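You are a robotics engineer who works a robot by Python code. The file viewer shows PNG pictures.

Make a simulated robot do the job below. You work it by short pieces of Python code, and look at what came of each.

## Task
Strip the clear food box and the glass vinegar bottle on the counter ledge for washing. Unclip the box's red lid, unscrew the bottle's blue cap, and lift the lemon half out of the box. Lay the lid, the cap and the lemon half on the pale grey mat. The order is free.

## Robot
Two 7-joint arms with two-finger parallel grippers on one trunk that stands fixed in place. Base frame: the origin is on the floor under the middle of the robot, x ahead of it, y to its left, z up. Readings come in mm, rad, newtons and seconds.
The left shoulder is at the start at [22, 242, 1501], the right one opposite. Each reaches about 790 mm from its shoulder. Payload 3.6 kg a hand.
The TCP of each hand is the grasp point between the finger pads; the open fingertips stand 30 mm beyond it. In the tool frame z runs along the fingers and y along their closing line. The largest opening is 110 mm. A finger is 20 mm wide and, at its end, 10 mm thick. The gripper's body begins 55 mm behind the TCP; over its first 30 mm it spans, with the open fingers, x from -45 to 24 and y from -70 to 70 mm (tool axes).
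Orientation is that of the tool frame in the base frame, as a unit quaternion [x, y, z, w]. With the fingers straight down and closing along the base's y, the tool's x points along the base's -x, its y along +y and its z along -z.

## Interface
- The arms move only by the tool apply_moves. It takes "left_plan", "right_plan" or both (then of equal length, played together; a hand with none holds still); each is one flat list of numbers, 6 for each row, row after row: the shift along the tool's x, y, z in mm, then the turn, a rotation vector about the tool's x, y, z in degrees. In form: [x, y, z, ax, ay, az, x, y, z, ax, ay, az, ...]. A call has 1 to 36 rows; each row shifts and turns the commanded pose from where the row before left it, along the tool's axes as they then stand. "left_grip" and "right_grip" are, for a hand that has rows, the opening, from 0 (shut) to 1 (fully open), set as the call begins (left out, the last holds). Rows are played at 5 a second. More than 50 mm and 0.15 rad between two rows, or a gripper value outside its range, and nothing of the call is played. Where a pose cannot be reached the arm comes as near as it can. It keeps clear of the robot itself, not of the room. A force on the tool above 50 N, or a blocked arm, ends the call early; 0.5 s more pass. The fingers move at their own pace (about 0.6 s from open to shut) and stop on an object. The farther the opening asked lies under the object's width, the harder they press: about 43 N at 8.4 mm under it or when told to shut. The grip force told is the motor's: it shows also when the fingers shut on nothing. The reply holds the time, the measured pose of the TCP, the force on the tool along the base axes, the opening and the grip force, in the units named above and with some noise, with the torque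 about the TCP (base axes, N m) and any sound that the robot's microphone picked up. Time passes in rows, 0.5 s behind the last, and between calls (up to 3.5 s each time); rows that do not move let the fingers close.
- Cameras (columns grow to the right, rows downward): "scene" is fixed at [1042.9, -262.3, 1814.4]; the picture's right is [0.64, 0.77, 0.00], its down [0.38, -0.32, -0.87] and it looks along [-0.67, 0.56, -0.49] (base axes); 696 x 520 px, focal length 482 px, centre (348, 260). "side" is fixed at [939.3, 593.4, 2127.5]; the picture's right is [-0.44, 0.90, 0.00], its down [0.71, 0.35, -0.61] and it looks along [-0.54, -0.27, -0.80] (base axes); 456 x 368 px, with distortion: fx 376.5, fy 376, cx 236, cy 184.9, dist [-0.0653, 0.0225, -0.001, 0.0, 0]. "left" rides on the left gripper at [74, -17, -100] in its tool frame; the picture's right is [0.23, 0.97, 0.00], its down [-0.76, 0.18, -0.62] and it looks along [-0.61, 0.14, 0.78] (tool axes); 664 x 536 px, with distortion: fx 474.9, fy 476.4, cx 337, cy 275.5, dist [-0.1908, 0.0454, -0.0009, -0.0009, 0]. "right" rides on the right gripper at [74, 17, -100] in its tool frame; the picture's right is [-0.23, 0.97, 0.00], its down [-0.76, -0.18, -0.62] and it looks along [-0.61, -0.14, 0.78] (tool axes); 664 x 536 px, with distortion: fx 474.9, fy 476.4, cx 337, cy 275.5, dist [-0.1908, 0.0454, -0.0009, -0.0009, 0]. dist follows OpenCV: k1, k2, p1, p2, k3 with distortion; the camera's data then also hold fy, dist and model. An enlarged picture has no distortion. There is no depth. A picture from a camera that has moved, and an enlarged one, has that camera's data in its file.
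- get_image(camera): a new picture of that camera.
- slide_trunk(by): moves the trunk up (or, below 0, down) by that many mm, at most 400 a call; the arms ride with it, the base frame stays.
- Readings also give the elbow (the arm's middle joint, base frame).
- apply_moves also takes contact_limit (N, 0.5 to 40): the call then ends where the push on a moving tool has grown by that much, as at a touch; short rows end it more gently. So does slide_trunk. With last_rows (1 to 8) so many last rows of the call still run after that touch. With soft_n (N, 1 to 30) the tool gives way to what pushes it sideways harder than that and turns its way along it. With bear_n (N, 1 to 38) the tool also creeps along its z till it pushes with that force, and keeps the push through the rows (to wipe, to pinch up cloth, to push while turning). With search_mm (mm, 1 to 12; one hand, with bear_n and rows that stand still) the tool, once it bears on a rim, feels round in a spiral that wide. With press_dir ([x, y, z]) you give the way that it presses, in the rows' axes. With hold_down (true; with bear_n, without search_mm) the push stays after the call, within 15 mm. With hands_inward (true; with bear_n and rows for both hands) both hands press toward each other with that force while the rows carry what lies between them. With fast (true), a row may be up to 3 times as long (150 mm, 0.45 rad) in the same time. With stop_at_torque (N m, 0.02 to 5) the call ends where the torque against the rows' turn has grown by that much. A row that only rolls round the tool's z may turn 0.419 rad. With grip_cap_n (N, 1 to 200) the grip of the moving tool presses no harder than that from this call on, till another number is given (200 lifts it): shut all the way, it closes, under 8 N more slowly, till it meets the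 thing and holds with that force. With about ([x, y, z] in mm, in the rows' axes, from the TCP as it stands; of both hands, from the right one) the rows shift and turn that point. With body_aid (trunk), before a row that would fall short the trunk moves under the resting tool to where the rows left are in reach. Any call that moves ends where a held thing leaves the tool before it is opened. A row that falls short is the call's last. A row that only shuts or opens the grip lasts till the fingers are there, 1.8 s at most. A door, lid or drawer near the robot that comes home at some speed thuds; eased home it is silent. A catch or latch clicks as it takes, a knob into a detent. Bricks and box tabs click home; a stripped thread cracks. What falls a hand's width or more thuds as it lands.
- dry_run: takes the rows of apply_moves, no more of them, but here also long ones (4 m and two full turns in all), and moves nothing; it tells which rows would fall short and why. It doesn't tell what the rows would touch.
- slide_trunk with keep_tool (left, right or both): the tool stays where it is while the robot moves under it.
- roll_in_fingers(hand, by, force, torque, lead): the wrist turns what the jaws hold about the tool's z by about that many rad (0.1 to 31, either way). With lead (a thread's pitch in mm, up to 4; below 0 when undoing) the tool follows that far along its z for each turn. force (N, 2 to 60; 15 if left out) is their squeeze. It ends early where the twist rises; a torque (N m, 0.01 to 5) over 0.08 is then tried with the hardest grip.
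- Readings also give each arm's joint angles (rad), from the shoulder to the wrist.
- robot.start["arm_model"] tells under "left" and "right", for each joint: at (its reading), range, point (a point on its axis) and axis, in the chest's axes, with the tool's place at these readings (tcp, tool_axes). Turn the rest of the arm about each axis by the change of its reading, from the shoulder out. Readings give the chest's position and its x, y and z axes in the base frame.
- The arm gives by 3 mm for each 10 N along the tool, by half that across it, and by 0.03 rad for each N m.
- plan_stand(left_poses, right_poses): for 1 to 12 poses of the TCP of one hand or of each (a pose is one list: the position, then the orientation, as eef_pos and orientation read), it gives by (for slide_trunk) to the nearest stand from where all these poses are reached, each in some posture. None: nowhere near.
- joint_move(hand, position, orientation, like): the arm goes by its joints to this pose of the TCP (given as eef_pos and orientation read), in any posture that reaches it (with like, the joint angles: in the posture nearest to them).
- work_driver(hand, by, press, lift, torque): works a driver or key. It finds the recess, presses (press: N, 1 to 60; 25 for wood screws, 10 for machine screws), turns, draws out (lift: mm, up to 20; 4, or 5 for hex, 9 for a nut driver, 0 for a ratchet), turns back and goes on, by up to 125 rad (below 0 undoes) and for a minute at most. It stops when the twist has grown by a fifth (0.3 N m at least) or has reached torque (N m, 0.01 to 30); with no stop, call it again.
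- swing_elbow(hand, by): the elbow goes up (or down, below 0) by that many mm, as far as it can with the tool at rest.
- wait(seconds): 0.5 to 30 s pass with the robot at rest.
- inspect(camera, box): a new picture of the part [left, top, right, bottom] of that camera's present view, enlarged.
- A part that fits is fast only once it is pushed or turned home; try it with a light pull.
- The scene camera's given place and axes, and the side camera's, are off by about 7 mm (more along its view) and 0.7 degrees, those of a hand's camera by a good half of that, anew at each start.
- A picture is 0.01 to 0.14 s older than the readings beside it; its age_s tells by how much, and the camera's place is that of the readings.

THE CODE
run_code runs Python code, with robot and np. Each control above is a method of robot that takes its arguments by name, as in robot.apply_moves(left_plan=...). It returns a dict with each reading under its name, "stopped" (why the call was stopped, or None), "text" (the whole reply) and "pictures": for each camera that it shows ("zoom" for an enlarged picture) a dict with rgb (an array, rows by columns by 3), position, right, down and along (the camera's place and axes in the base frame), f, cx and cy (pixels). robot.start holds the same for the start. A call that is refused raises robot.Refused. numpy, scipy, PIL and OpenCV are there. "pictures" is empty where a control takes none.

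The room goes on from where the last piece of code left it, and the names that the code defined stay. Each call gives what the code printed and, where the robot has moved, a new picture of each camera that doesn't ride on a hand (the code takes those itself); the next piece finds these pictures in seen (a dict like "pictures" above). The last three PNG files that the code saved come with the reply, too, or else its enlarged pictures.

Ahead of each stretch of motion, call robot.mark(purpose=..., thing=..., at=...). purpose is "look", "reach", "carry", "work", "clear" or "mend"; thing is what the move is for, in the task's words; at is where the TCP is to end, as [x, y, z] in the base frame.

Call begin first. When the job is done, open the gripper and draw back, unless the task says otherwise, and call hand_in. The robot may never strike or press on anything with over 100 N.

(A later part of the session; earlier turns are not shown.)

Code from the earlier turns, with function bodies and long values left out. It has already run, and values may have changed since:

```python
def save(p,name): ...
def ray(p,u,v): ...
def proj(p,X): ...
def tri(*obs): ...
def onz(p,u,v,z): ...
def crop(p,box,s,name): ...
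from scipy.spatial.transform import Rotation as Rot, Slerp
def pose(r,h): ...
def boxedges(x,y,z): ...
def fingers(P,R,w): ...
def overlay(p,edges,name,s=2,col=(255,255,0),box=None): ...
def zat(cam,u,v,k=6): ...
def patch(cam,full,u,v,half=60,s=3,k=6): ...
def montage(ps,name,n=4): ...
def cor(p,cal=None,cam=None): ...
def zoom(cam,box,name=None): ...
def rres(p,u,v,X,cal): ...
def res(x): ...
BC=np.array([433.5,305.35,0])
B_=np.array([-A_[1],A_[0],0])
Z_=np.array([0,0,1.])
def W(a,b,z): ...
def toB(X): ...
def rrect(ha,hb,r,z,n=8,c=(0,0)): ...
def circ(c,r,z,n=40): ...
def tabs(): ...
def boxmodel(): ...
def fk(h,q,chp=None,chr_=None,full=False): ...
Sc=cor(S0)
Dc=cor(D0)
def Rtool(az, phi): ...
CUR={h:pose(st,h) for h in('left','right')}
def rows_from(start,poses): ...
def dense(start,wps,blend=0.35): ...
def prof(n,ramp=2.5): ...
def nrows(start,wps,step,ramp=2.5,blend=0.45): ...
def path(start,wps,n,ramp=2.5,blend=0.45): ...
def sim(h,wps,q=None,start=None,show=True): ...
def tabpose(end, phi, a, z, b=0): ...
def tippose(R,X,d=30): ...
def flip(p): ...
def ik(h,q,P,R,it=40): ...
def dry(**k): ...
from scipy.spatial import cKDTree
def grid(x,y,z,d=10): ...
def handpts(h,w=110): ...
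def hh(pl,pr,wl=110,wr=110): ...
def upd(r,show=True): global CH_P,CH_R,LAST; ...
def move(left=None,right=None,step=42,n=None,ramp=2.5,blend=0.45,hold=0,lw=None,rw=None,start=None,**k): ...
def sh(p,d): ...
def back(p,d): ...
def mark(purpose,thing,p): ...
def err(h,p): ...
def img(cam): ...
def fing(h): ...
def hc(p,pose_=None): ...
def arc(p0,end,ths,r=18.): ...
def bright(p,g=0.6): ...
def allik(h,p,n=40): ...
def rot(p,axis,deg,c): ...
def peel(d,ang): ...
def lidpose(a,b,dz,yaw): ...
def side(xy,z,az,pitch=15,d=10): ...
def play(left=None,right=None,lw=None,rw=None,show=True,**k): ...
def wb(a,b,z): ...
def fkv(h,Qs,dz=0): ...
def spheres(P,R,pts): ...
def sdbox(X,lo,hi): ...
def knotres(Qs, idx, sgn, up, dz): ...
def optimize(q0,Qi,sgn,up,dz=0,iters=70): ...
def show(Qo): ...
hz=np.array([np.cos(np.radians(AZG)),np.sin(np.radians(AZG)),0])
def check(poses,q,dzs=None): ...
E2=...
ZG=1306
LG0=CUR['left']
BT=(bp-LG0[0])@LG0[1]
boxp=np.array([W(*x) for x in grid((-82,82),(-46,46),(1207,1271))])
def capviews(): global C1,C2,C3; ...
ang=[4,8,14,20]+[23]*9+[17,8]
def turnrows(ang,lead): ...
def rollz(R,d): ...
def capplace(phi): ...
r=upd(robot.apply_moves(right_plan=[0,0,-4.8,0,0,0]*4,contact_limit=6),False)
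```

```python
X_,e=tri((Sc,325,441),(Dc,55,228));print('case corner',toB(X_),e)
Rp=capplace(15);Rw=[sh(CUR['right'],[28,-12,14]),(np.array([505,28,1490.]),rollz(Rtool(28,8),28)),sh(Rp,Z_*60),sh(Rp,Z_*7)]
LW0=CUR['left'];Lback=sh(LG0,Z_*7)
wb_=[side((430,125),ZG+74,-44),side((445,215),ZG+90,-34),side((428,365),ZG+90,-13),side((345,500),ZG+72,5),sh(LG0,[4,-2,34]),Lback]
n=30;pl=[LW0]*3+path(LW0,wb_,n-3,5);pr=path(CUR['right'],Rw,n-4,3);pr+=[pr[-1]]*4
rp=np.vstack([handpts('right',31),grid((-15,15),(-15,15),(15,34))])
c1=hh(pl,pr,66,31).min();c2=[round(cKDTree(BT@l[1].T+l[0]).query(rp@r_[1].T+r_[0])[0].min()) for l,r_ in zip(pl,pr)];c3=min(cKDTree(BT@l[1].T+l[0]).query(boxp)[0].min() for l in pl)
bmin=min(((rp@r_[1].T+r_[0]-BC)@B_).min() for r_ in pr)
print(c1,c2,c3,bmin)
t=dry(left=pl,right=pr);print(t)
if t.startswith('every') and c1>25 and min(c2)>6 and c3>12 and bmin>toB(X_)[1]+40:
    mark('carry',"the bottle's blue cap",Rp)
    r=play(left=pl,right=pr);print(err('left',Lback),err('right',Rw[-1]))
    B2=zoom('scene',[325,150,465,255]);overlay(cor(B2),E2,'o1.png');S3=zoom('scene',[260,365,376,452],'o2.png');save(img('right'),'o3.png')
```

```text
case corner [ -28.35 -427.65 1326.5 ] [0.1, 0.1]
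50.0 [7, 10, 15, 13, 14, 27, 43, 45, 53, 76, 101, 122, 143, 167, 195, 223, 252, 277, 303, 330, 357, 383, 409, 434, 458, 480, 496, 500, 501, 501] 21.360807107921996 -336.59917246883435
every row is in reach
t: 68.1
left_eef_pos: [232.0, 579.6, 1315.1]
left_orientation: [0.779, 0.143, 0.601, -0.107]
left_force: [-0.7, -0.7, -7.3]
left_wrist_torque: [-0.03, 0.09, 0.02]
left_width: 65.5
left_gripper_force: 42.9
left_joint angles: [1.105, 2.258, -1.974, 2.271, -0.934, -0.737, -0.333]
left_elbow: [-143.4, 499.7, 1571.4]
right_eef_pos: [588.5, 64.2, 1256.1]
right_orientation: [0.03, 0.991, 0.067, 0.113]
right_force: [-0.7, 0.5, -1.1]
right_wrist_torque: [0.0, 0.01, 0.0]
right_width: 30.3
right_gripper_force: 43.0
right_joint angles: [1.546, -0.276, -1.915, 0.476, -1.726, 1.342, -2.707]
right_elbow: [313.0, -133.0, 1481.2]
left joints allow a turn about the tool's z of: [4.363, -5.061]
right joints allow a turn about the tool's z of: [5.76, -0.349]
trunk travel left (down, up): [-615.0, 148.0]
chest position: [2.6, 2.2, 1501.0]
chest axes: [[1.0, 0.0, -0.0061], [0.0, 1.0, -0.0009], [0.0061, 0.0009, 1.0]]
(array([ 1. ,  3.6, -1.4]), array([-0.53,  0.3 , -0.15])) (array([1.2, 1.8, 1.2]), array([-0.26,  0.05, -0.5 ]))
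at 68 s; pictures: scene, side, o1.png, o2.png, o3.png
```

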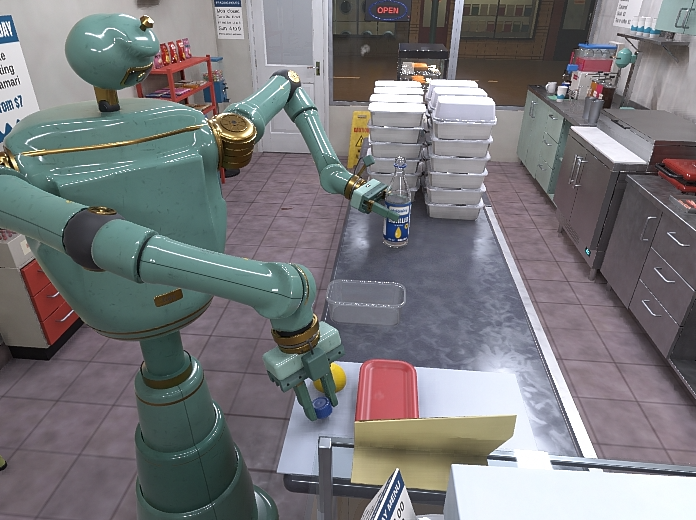

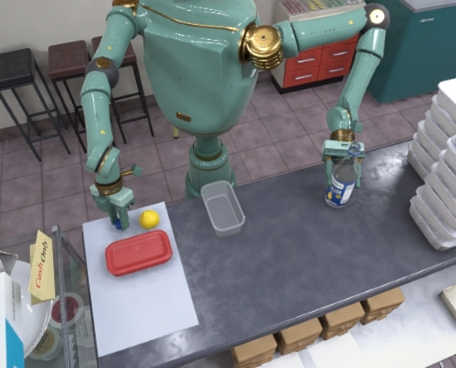

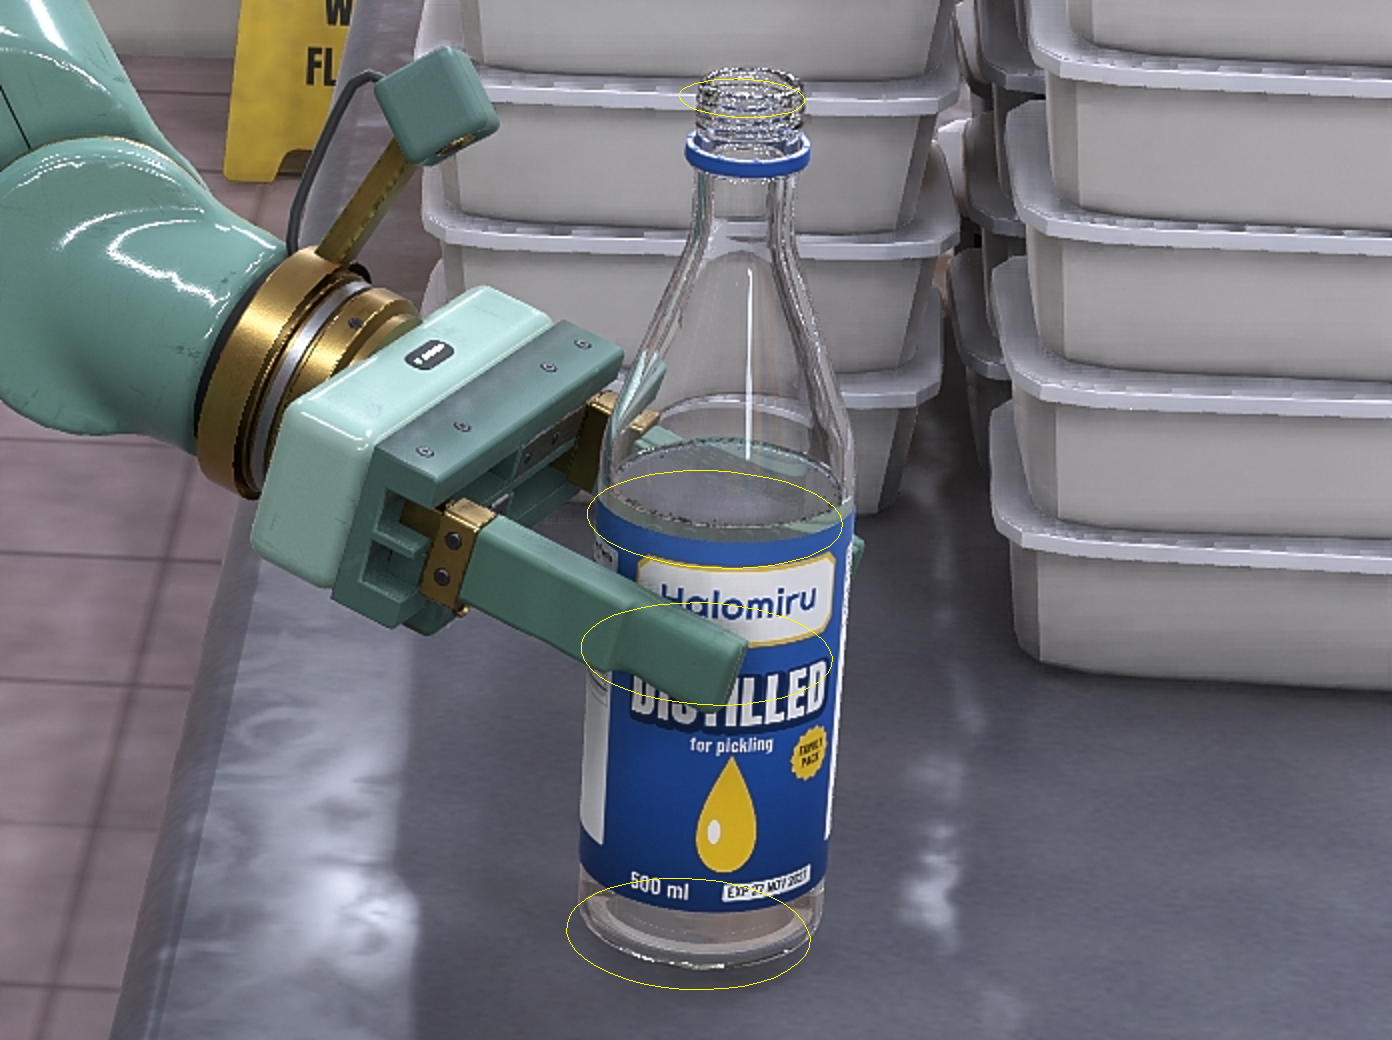

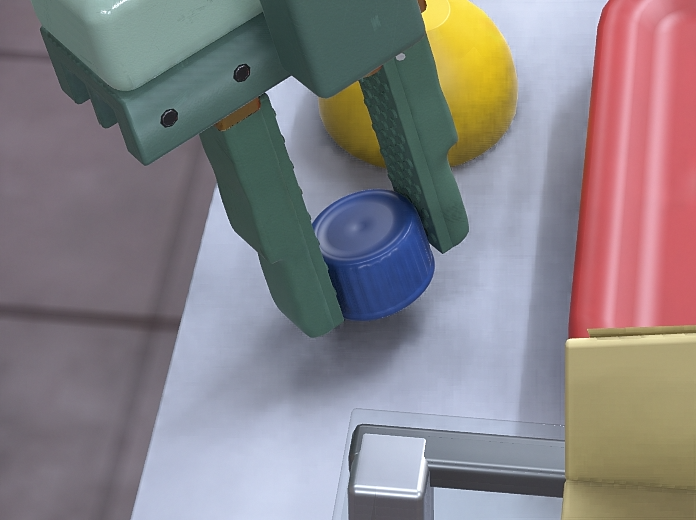

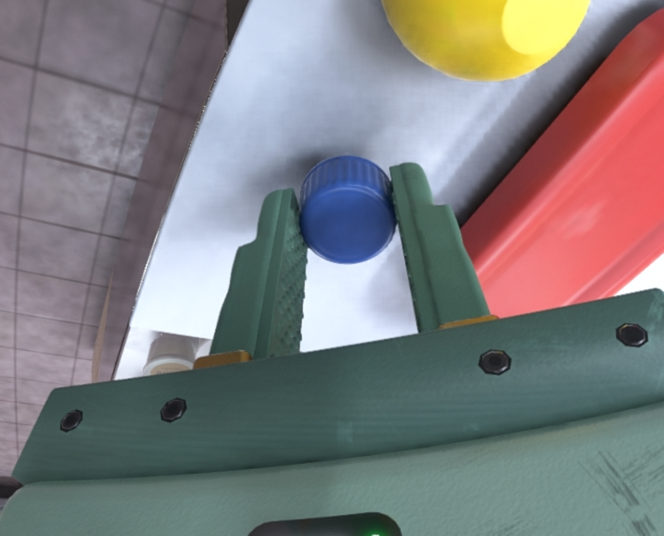

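```python
mark('carry','the glass vinegar bottle',LG0)
f=[.3,.55,.75,.9,1]
r=play(left=[sh(CUR['left'],-Z_*7*k) for k in f],right=[sh(CUR['right'],-Z_*8*k) for k in f],contact_limit=9)
B2=zoom('scene',[325,150,465,255]);overlay(cor(B2),E2,'o1.png');S3=zoom('scene',[260,365,376,452],'o2.png');C3=zoom('right',[250,110,450,271],'o3.png')
```

```text
t: 69.6
left_eef_pos: [232.1, 578.1, 1308.4]
left_orientation: [0.78, 0.141, 0.6, -0.107]
left_force: [0.4, -0.5, -3.0]
left_wrist_torque: [0.01, 0.09, 0.01]
left_width: 65.5
left_gripper_force: 42.7
left_joint angles: [1.112, 2.244, -1.998, 2.264, -0.935, -0.756, -0.332]
left_elbow: [-142.7, 500.8, 1566.6]
right_eef_pos: [589.1, 64.2, 1248.1]
right_orientation: [0.03, 0.991, 0.067, 0.113]
right_force: [-0.4, -0.2, 1.4]
right_wrist_torque: [0.05, 0.04, -0.04]
right_width: 30.3
right_gripper_force: 42.9
right_joint angles: [1.529, -0.284, -1.916, 0.461, -1.728, 1.33, -2.709]
right_elbow: [312.4, -129.5, 1477.2]
left joints allow a turn about the tool's z of: [4.363, -4.887]
right joints allow a turn about the tool's z of: [5.76, -0.175]
trunk travel left (down, up): [-615.0, 148.0]
chest position: [2.4, 1.7, 1501.1]
chest axes: [[1.0, 0.0, -0.0059], [0.0, 1.0, -0.0004], [0.0059, 0.0004, 1.0]]
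at 70 s; pictures: scene, side, o1.png, o2.png, o3.png
```

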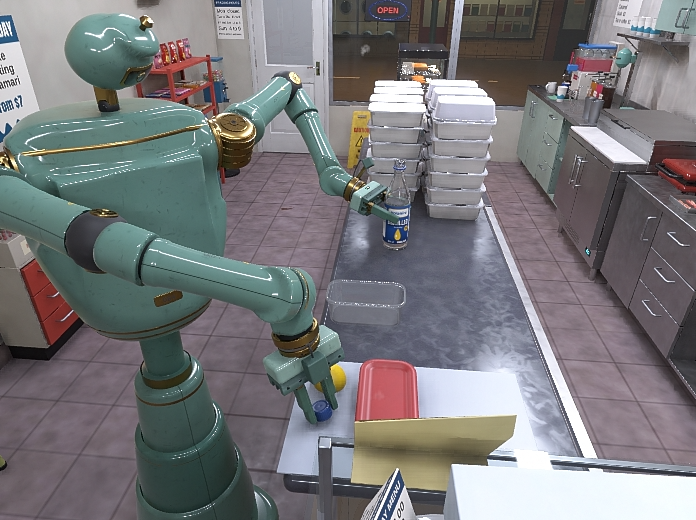

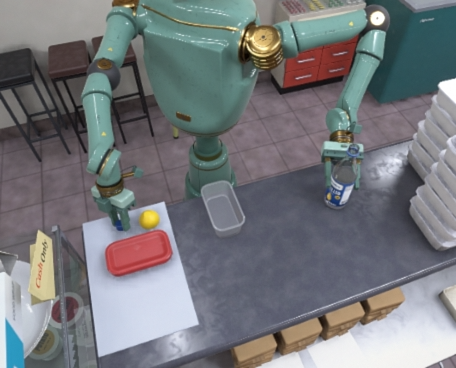

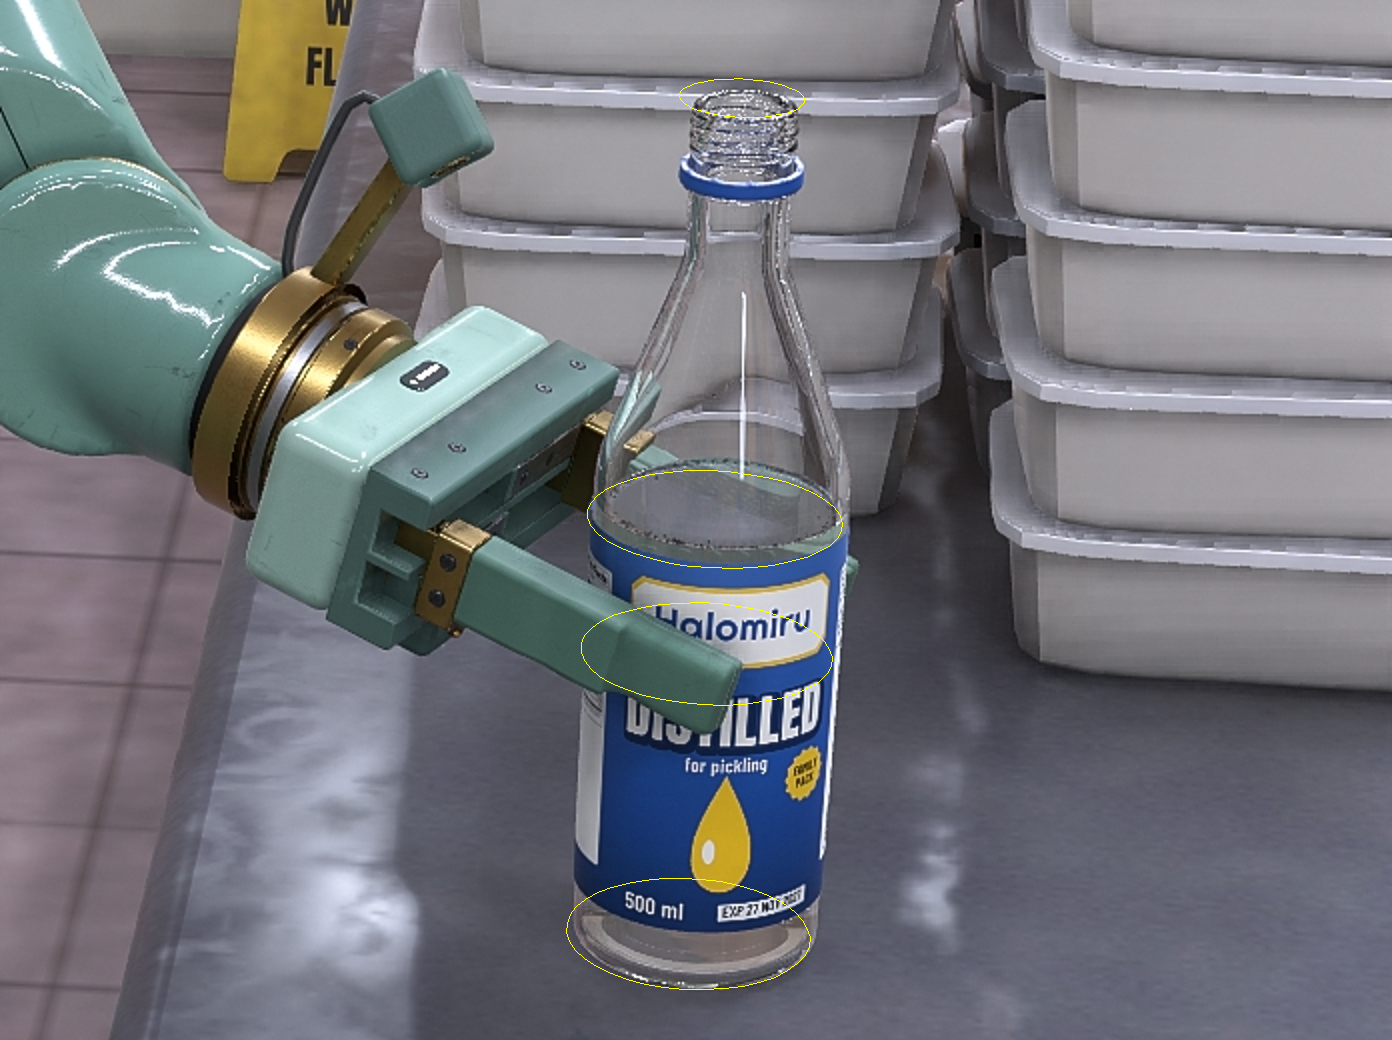

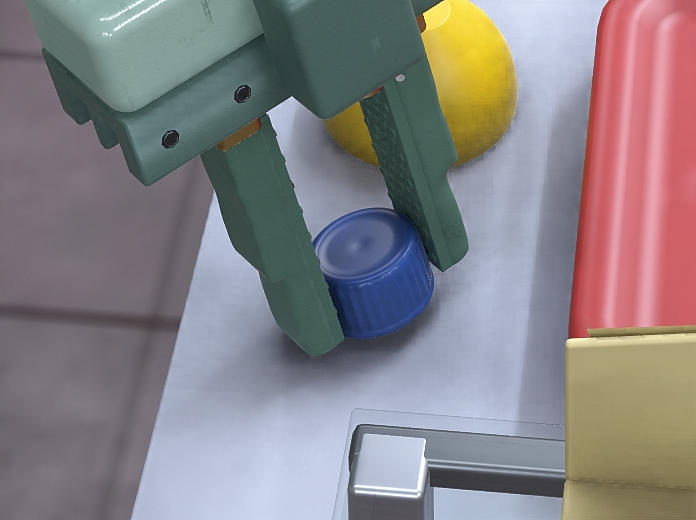

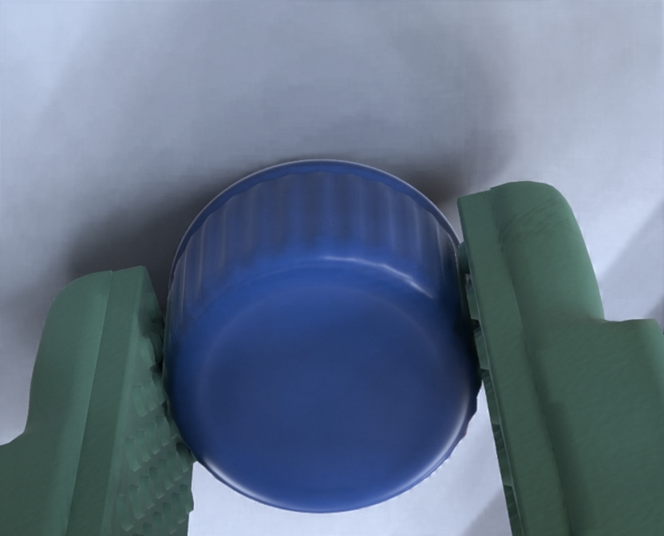

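```python
l0=sh(CUR['left'],-0.5*Z_);r0=CUR['right']
Lend=side((135,505),1335,10)
pl=[l0]*4+path(l0,[sh(l0,-hz*78+Z_*14),Lend],8,3)
pr=[r0]*4+path(r0,[back(r0,50),sh(back(r0,130),[-25,-15,0])],8,3)
t=dry(left=pl,right=pr);print(t)
bw=BT@CUR['left'][1].T+CUR['left'][0]
c=[round(cKDTree(bw).query(handpts('left',110)@l[1].T+l[0])[0].min()) for l in pl];print(c)
if t.startswith('every') and min(c)>15:
    mark('clear','the glass vinegar bottle',Lend)
    r=play(left=pl,right=pr,lw=110,rw=44)
    B2=zoom('scene',[300,140,520,330]);overlay(cor(B2),E2+rrect(81,45,24,1270),'o1.png');S3=zoom('scene',[265,335,445,470],'o2.png');D3=zoom('side',[70,170,260,323],'o3.png')
```

```text
every row is in reach
[22, 22, 22, 22, 22, 23, 26, 39, 51, 57, 61, 64]
t: 73.8
left_eef_pos: [127.6, 502.6, 1336.1]
left_orientation: [0.791, 0.074, 0.604, -0.056]
left_force: [-0.8, 0.0, 0.7]
left_wrist_torque: [-0.01, -0.01, -0.01]
left_width: 109.5
left_gripper_force: 0.1
left_joint angles: [0.677, 2.443, -2.149, 2.429, -1.421, -1.199, 0.187]
left_elbow: [-131.7, 462.0, 1664.8]
right_eef_pos: [534.0, 32.5, 1374.1]
right_orientation: [0.034, 0.991, 0.065, 0.113]
right_force: [0.2, -0.3, 0.0]
right_wrist_torque: [0.0, 0.01, 0.01]
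right_width: 44.3
right_gripper_force: 0.0
right_joint angles: [1.874, 0.04, -1.874, 1.159, -1.738, 1.44, -2.403]
right_elbow: [324.8, -223.8, 1585.2]
left joints allow a turn about the tool's z of: [3.316, -2.793]
right joints allow a turn about the tool's z of: [5.76, -0.524]
trunk travel left (down, up): [-614.0, 149.0]
chest position: [2.7, 0.1, 1500.4]
chest axes: [[1.0, 0.0, -0.0058], [0.0, 1.0, -0.0003], [0.0058, 0.0003, 1.0]]
at 74 s; pictures: scene, side, o1.png, o2.png, o3.png
```

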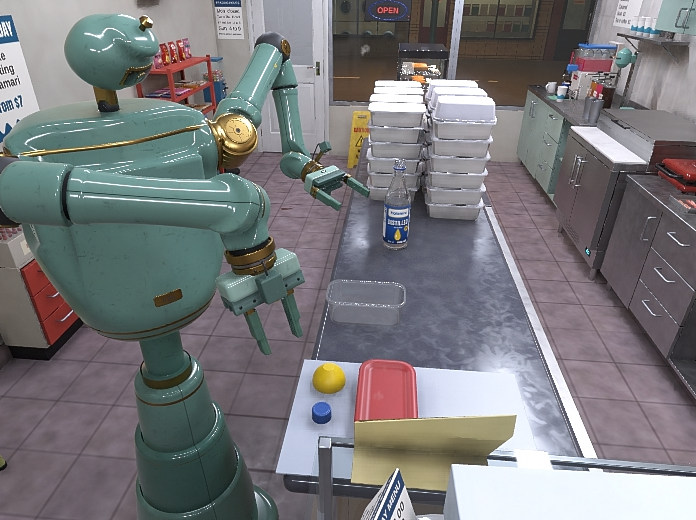

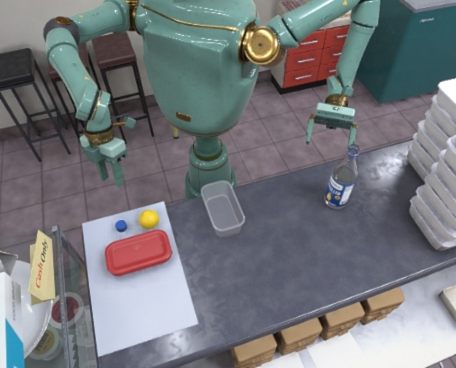

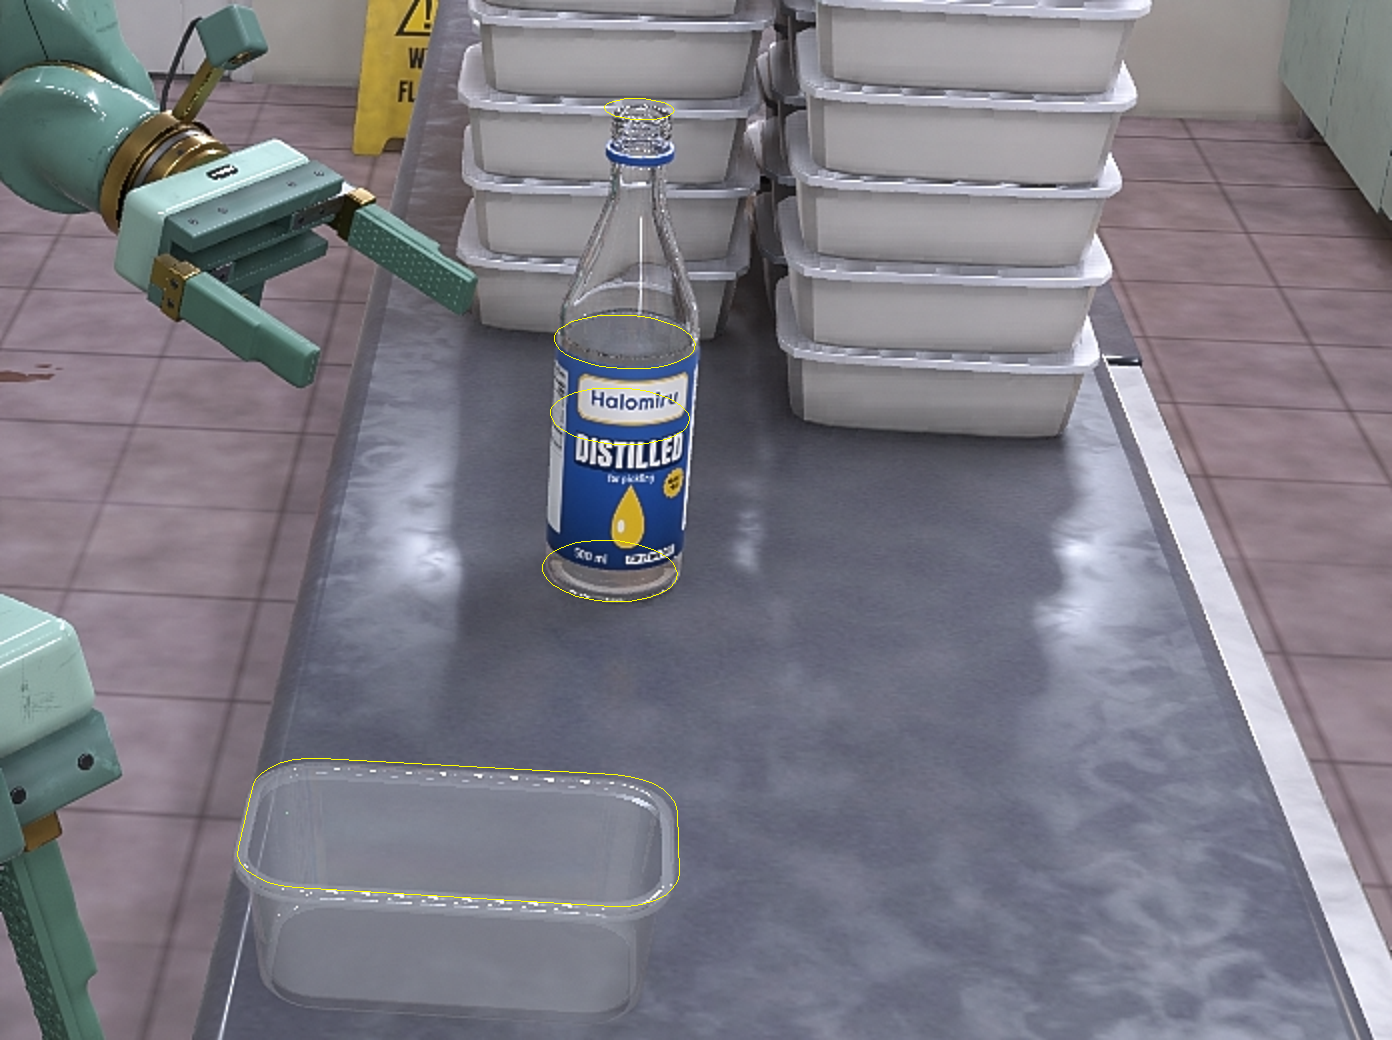

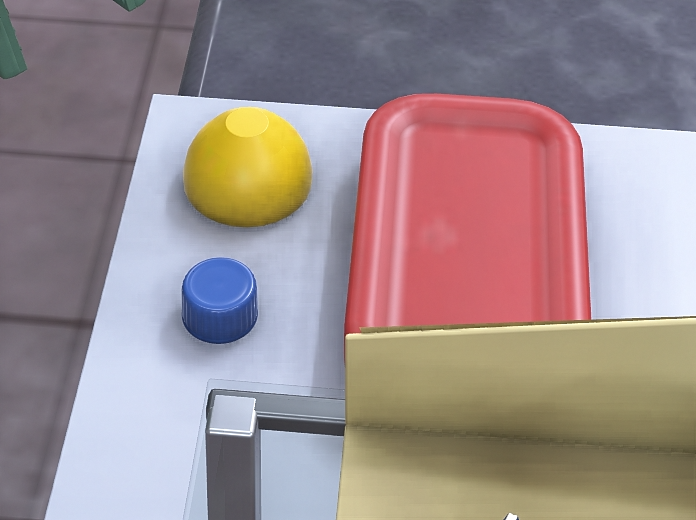

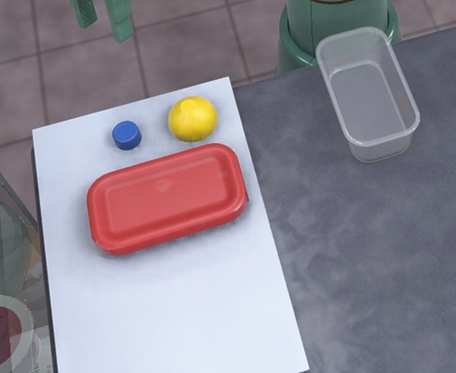

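Request:
hand_in()

```text
Handed in.
```

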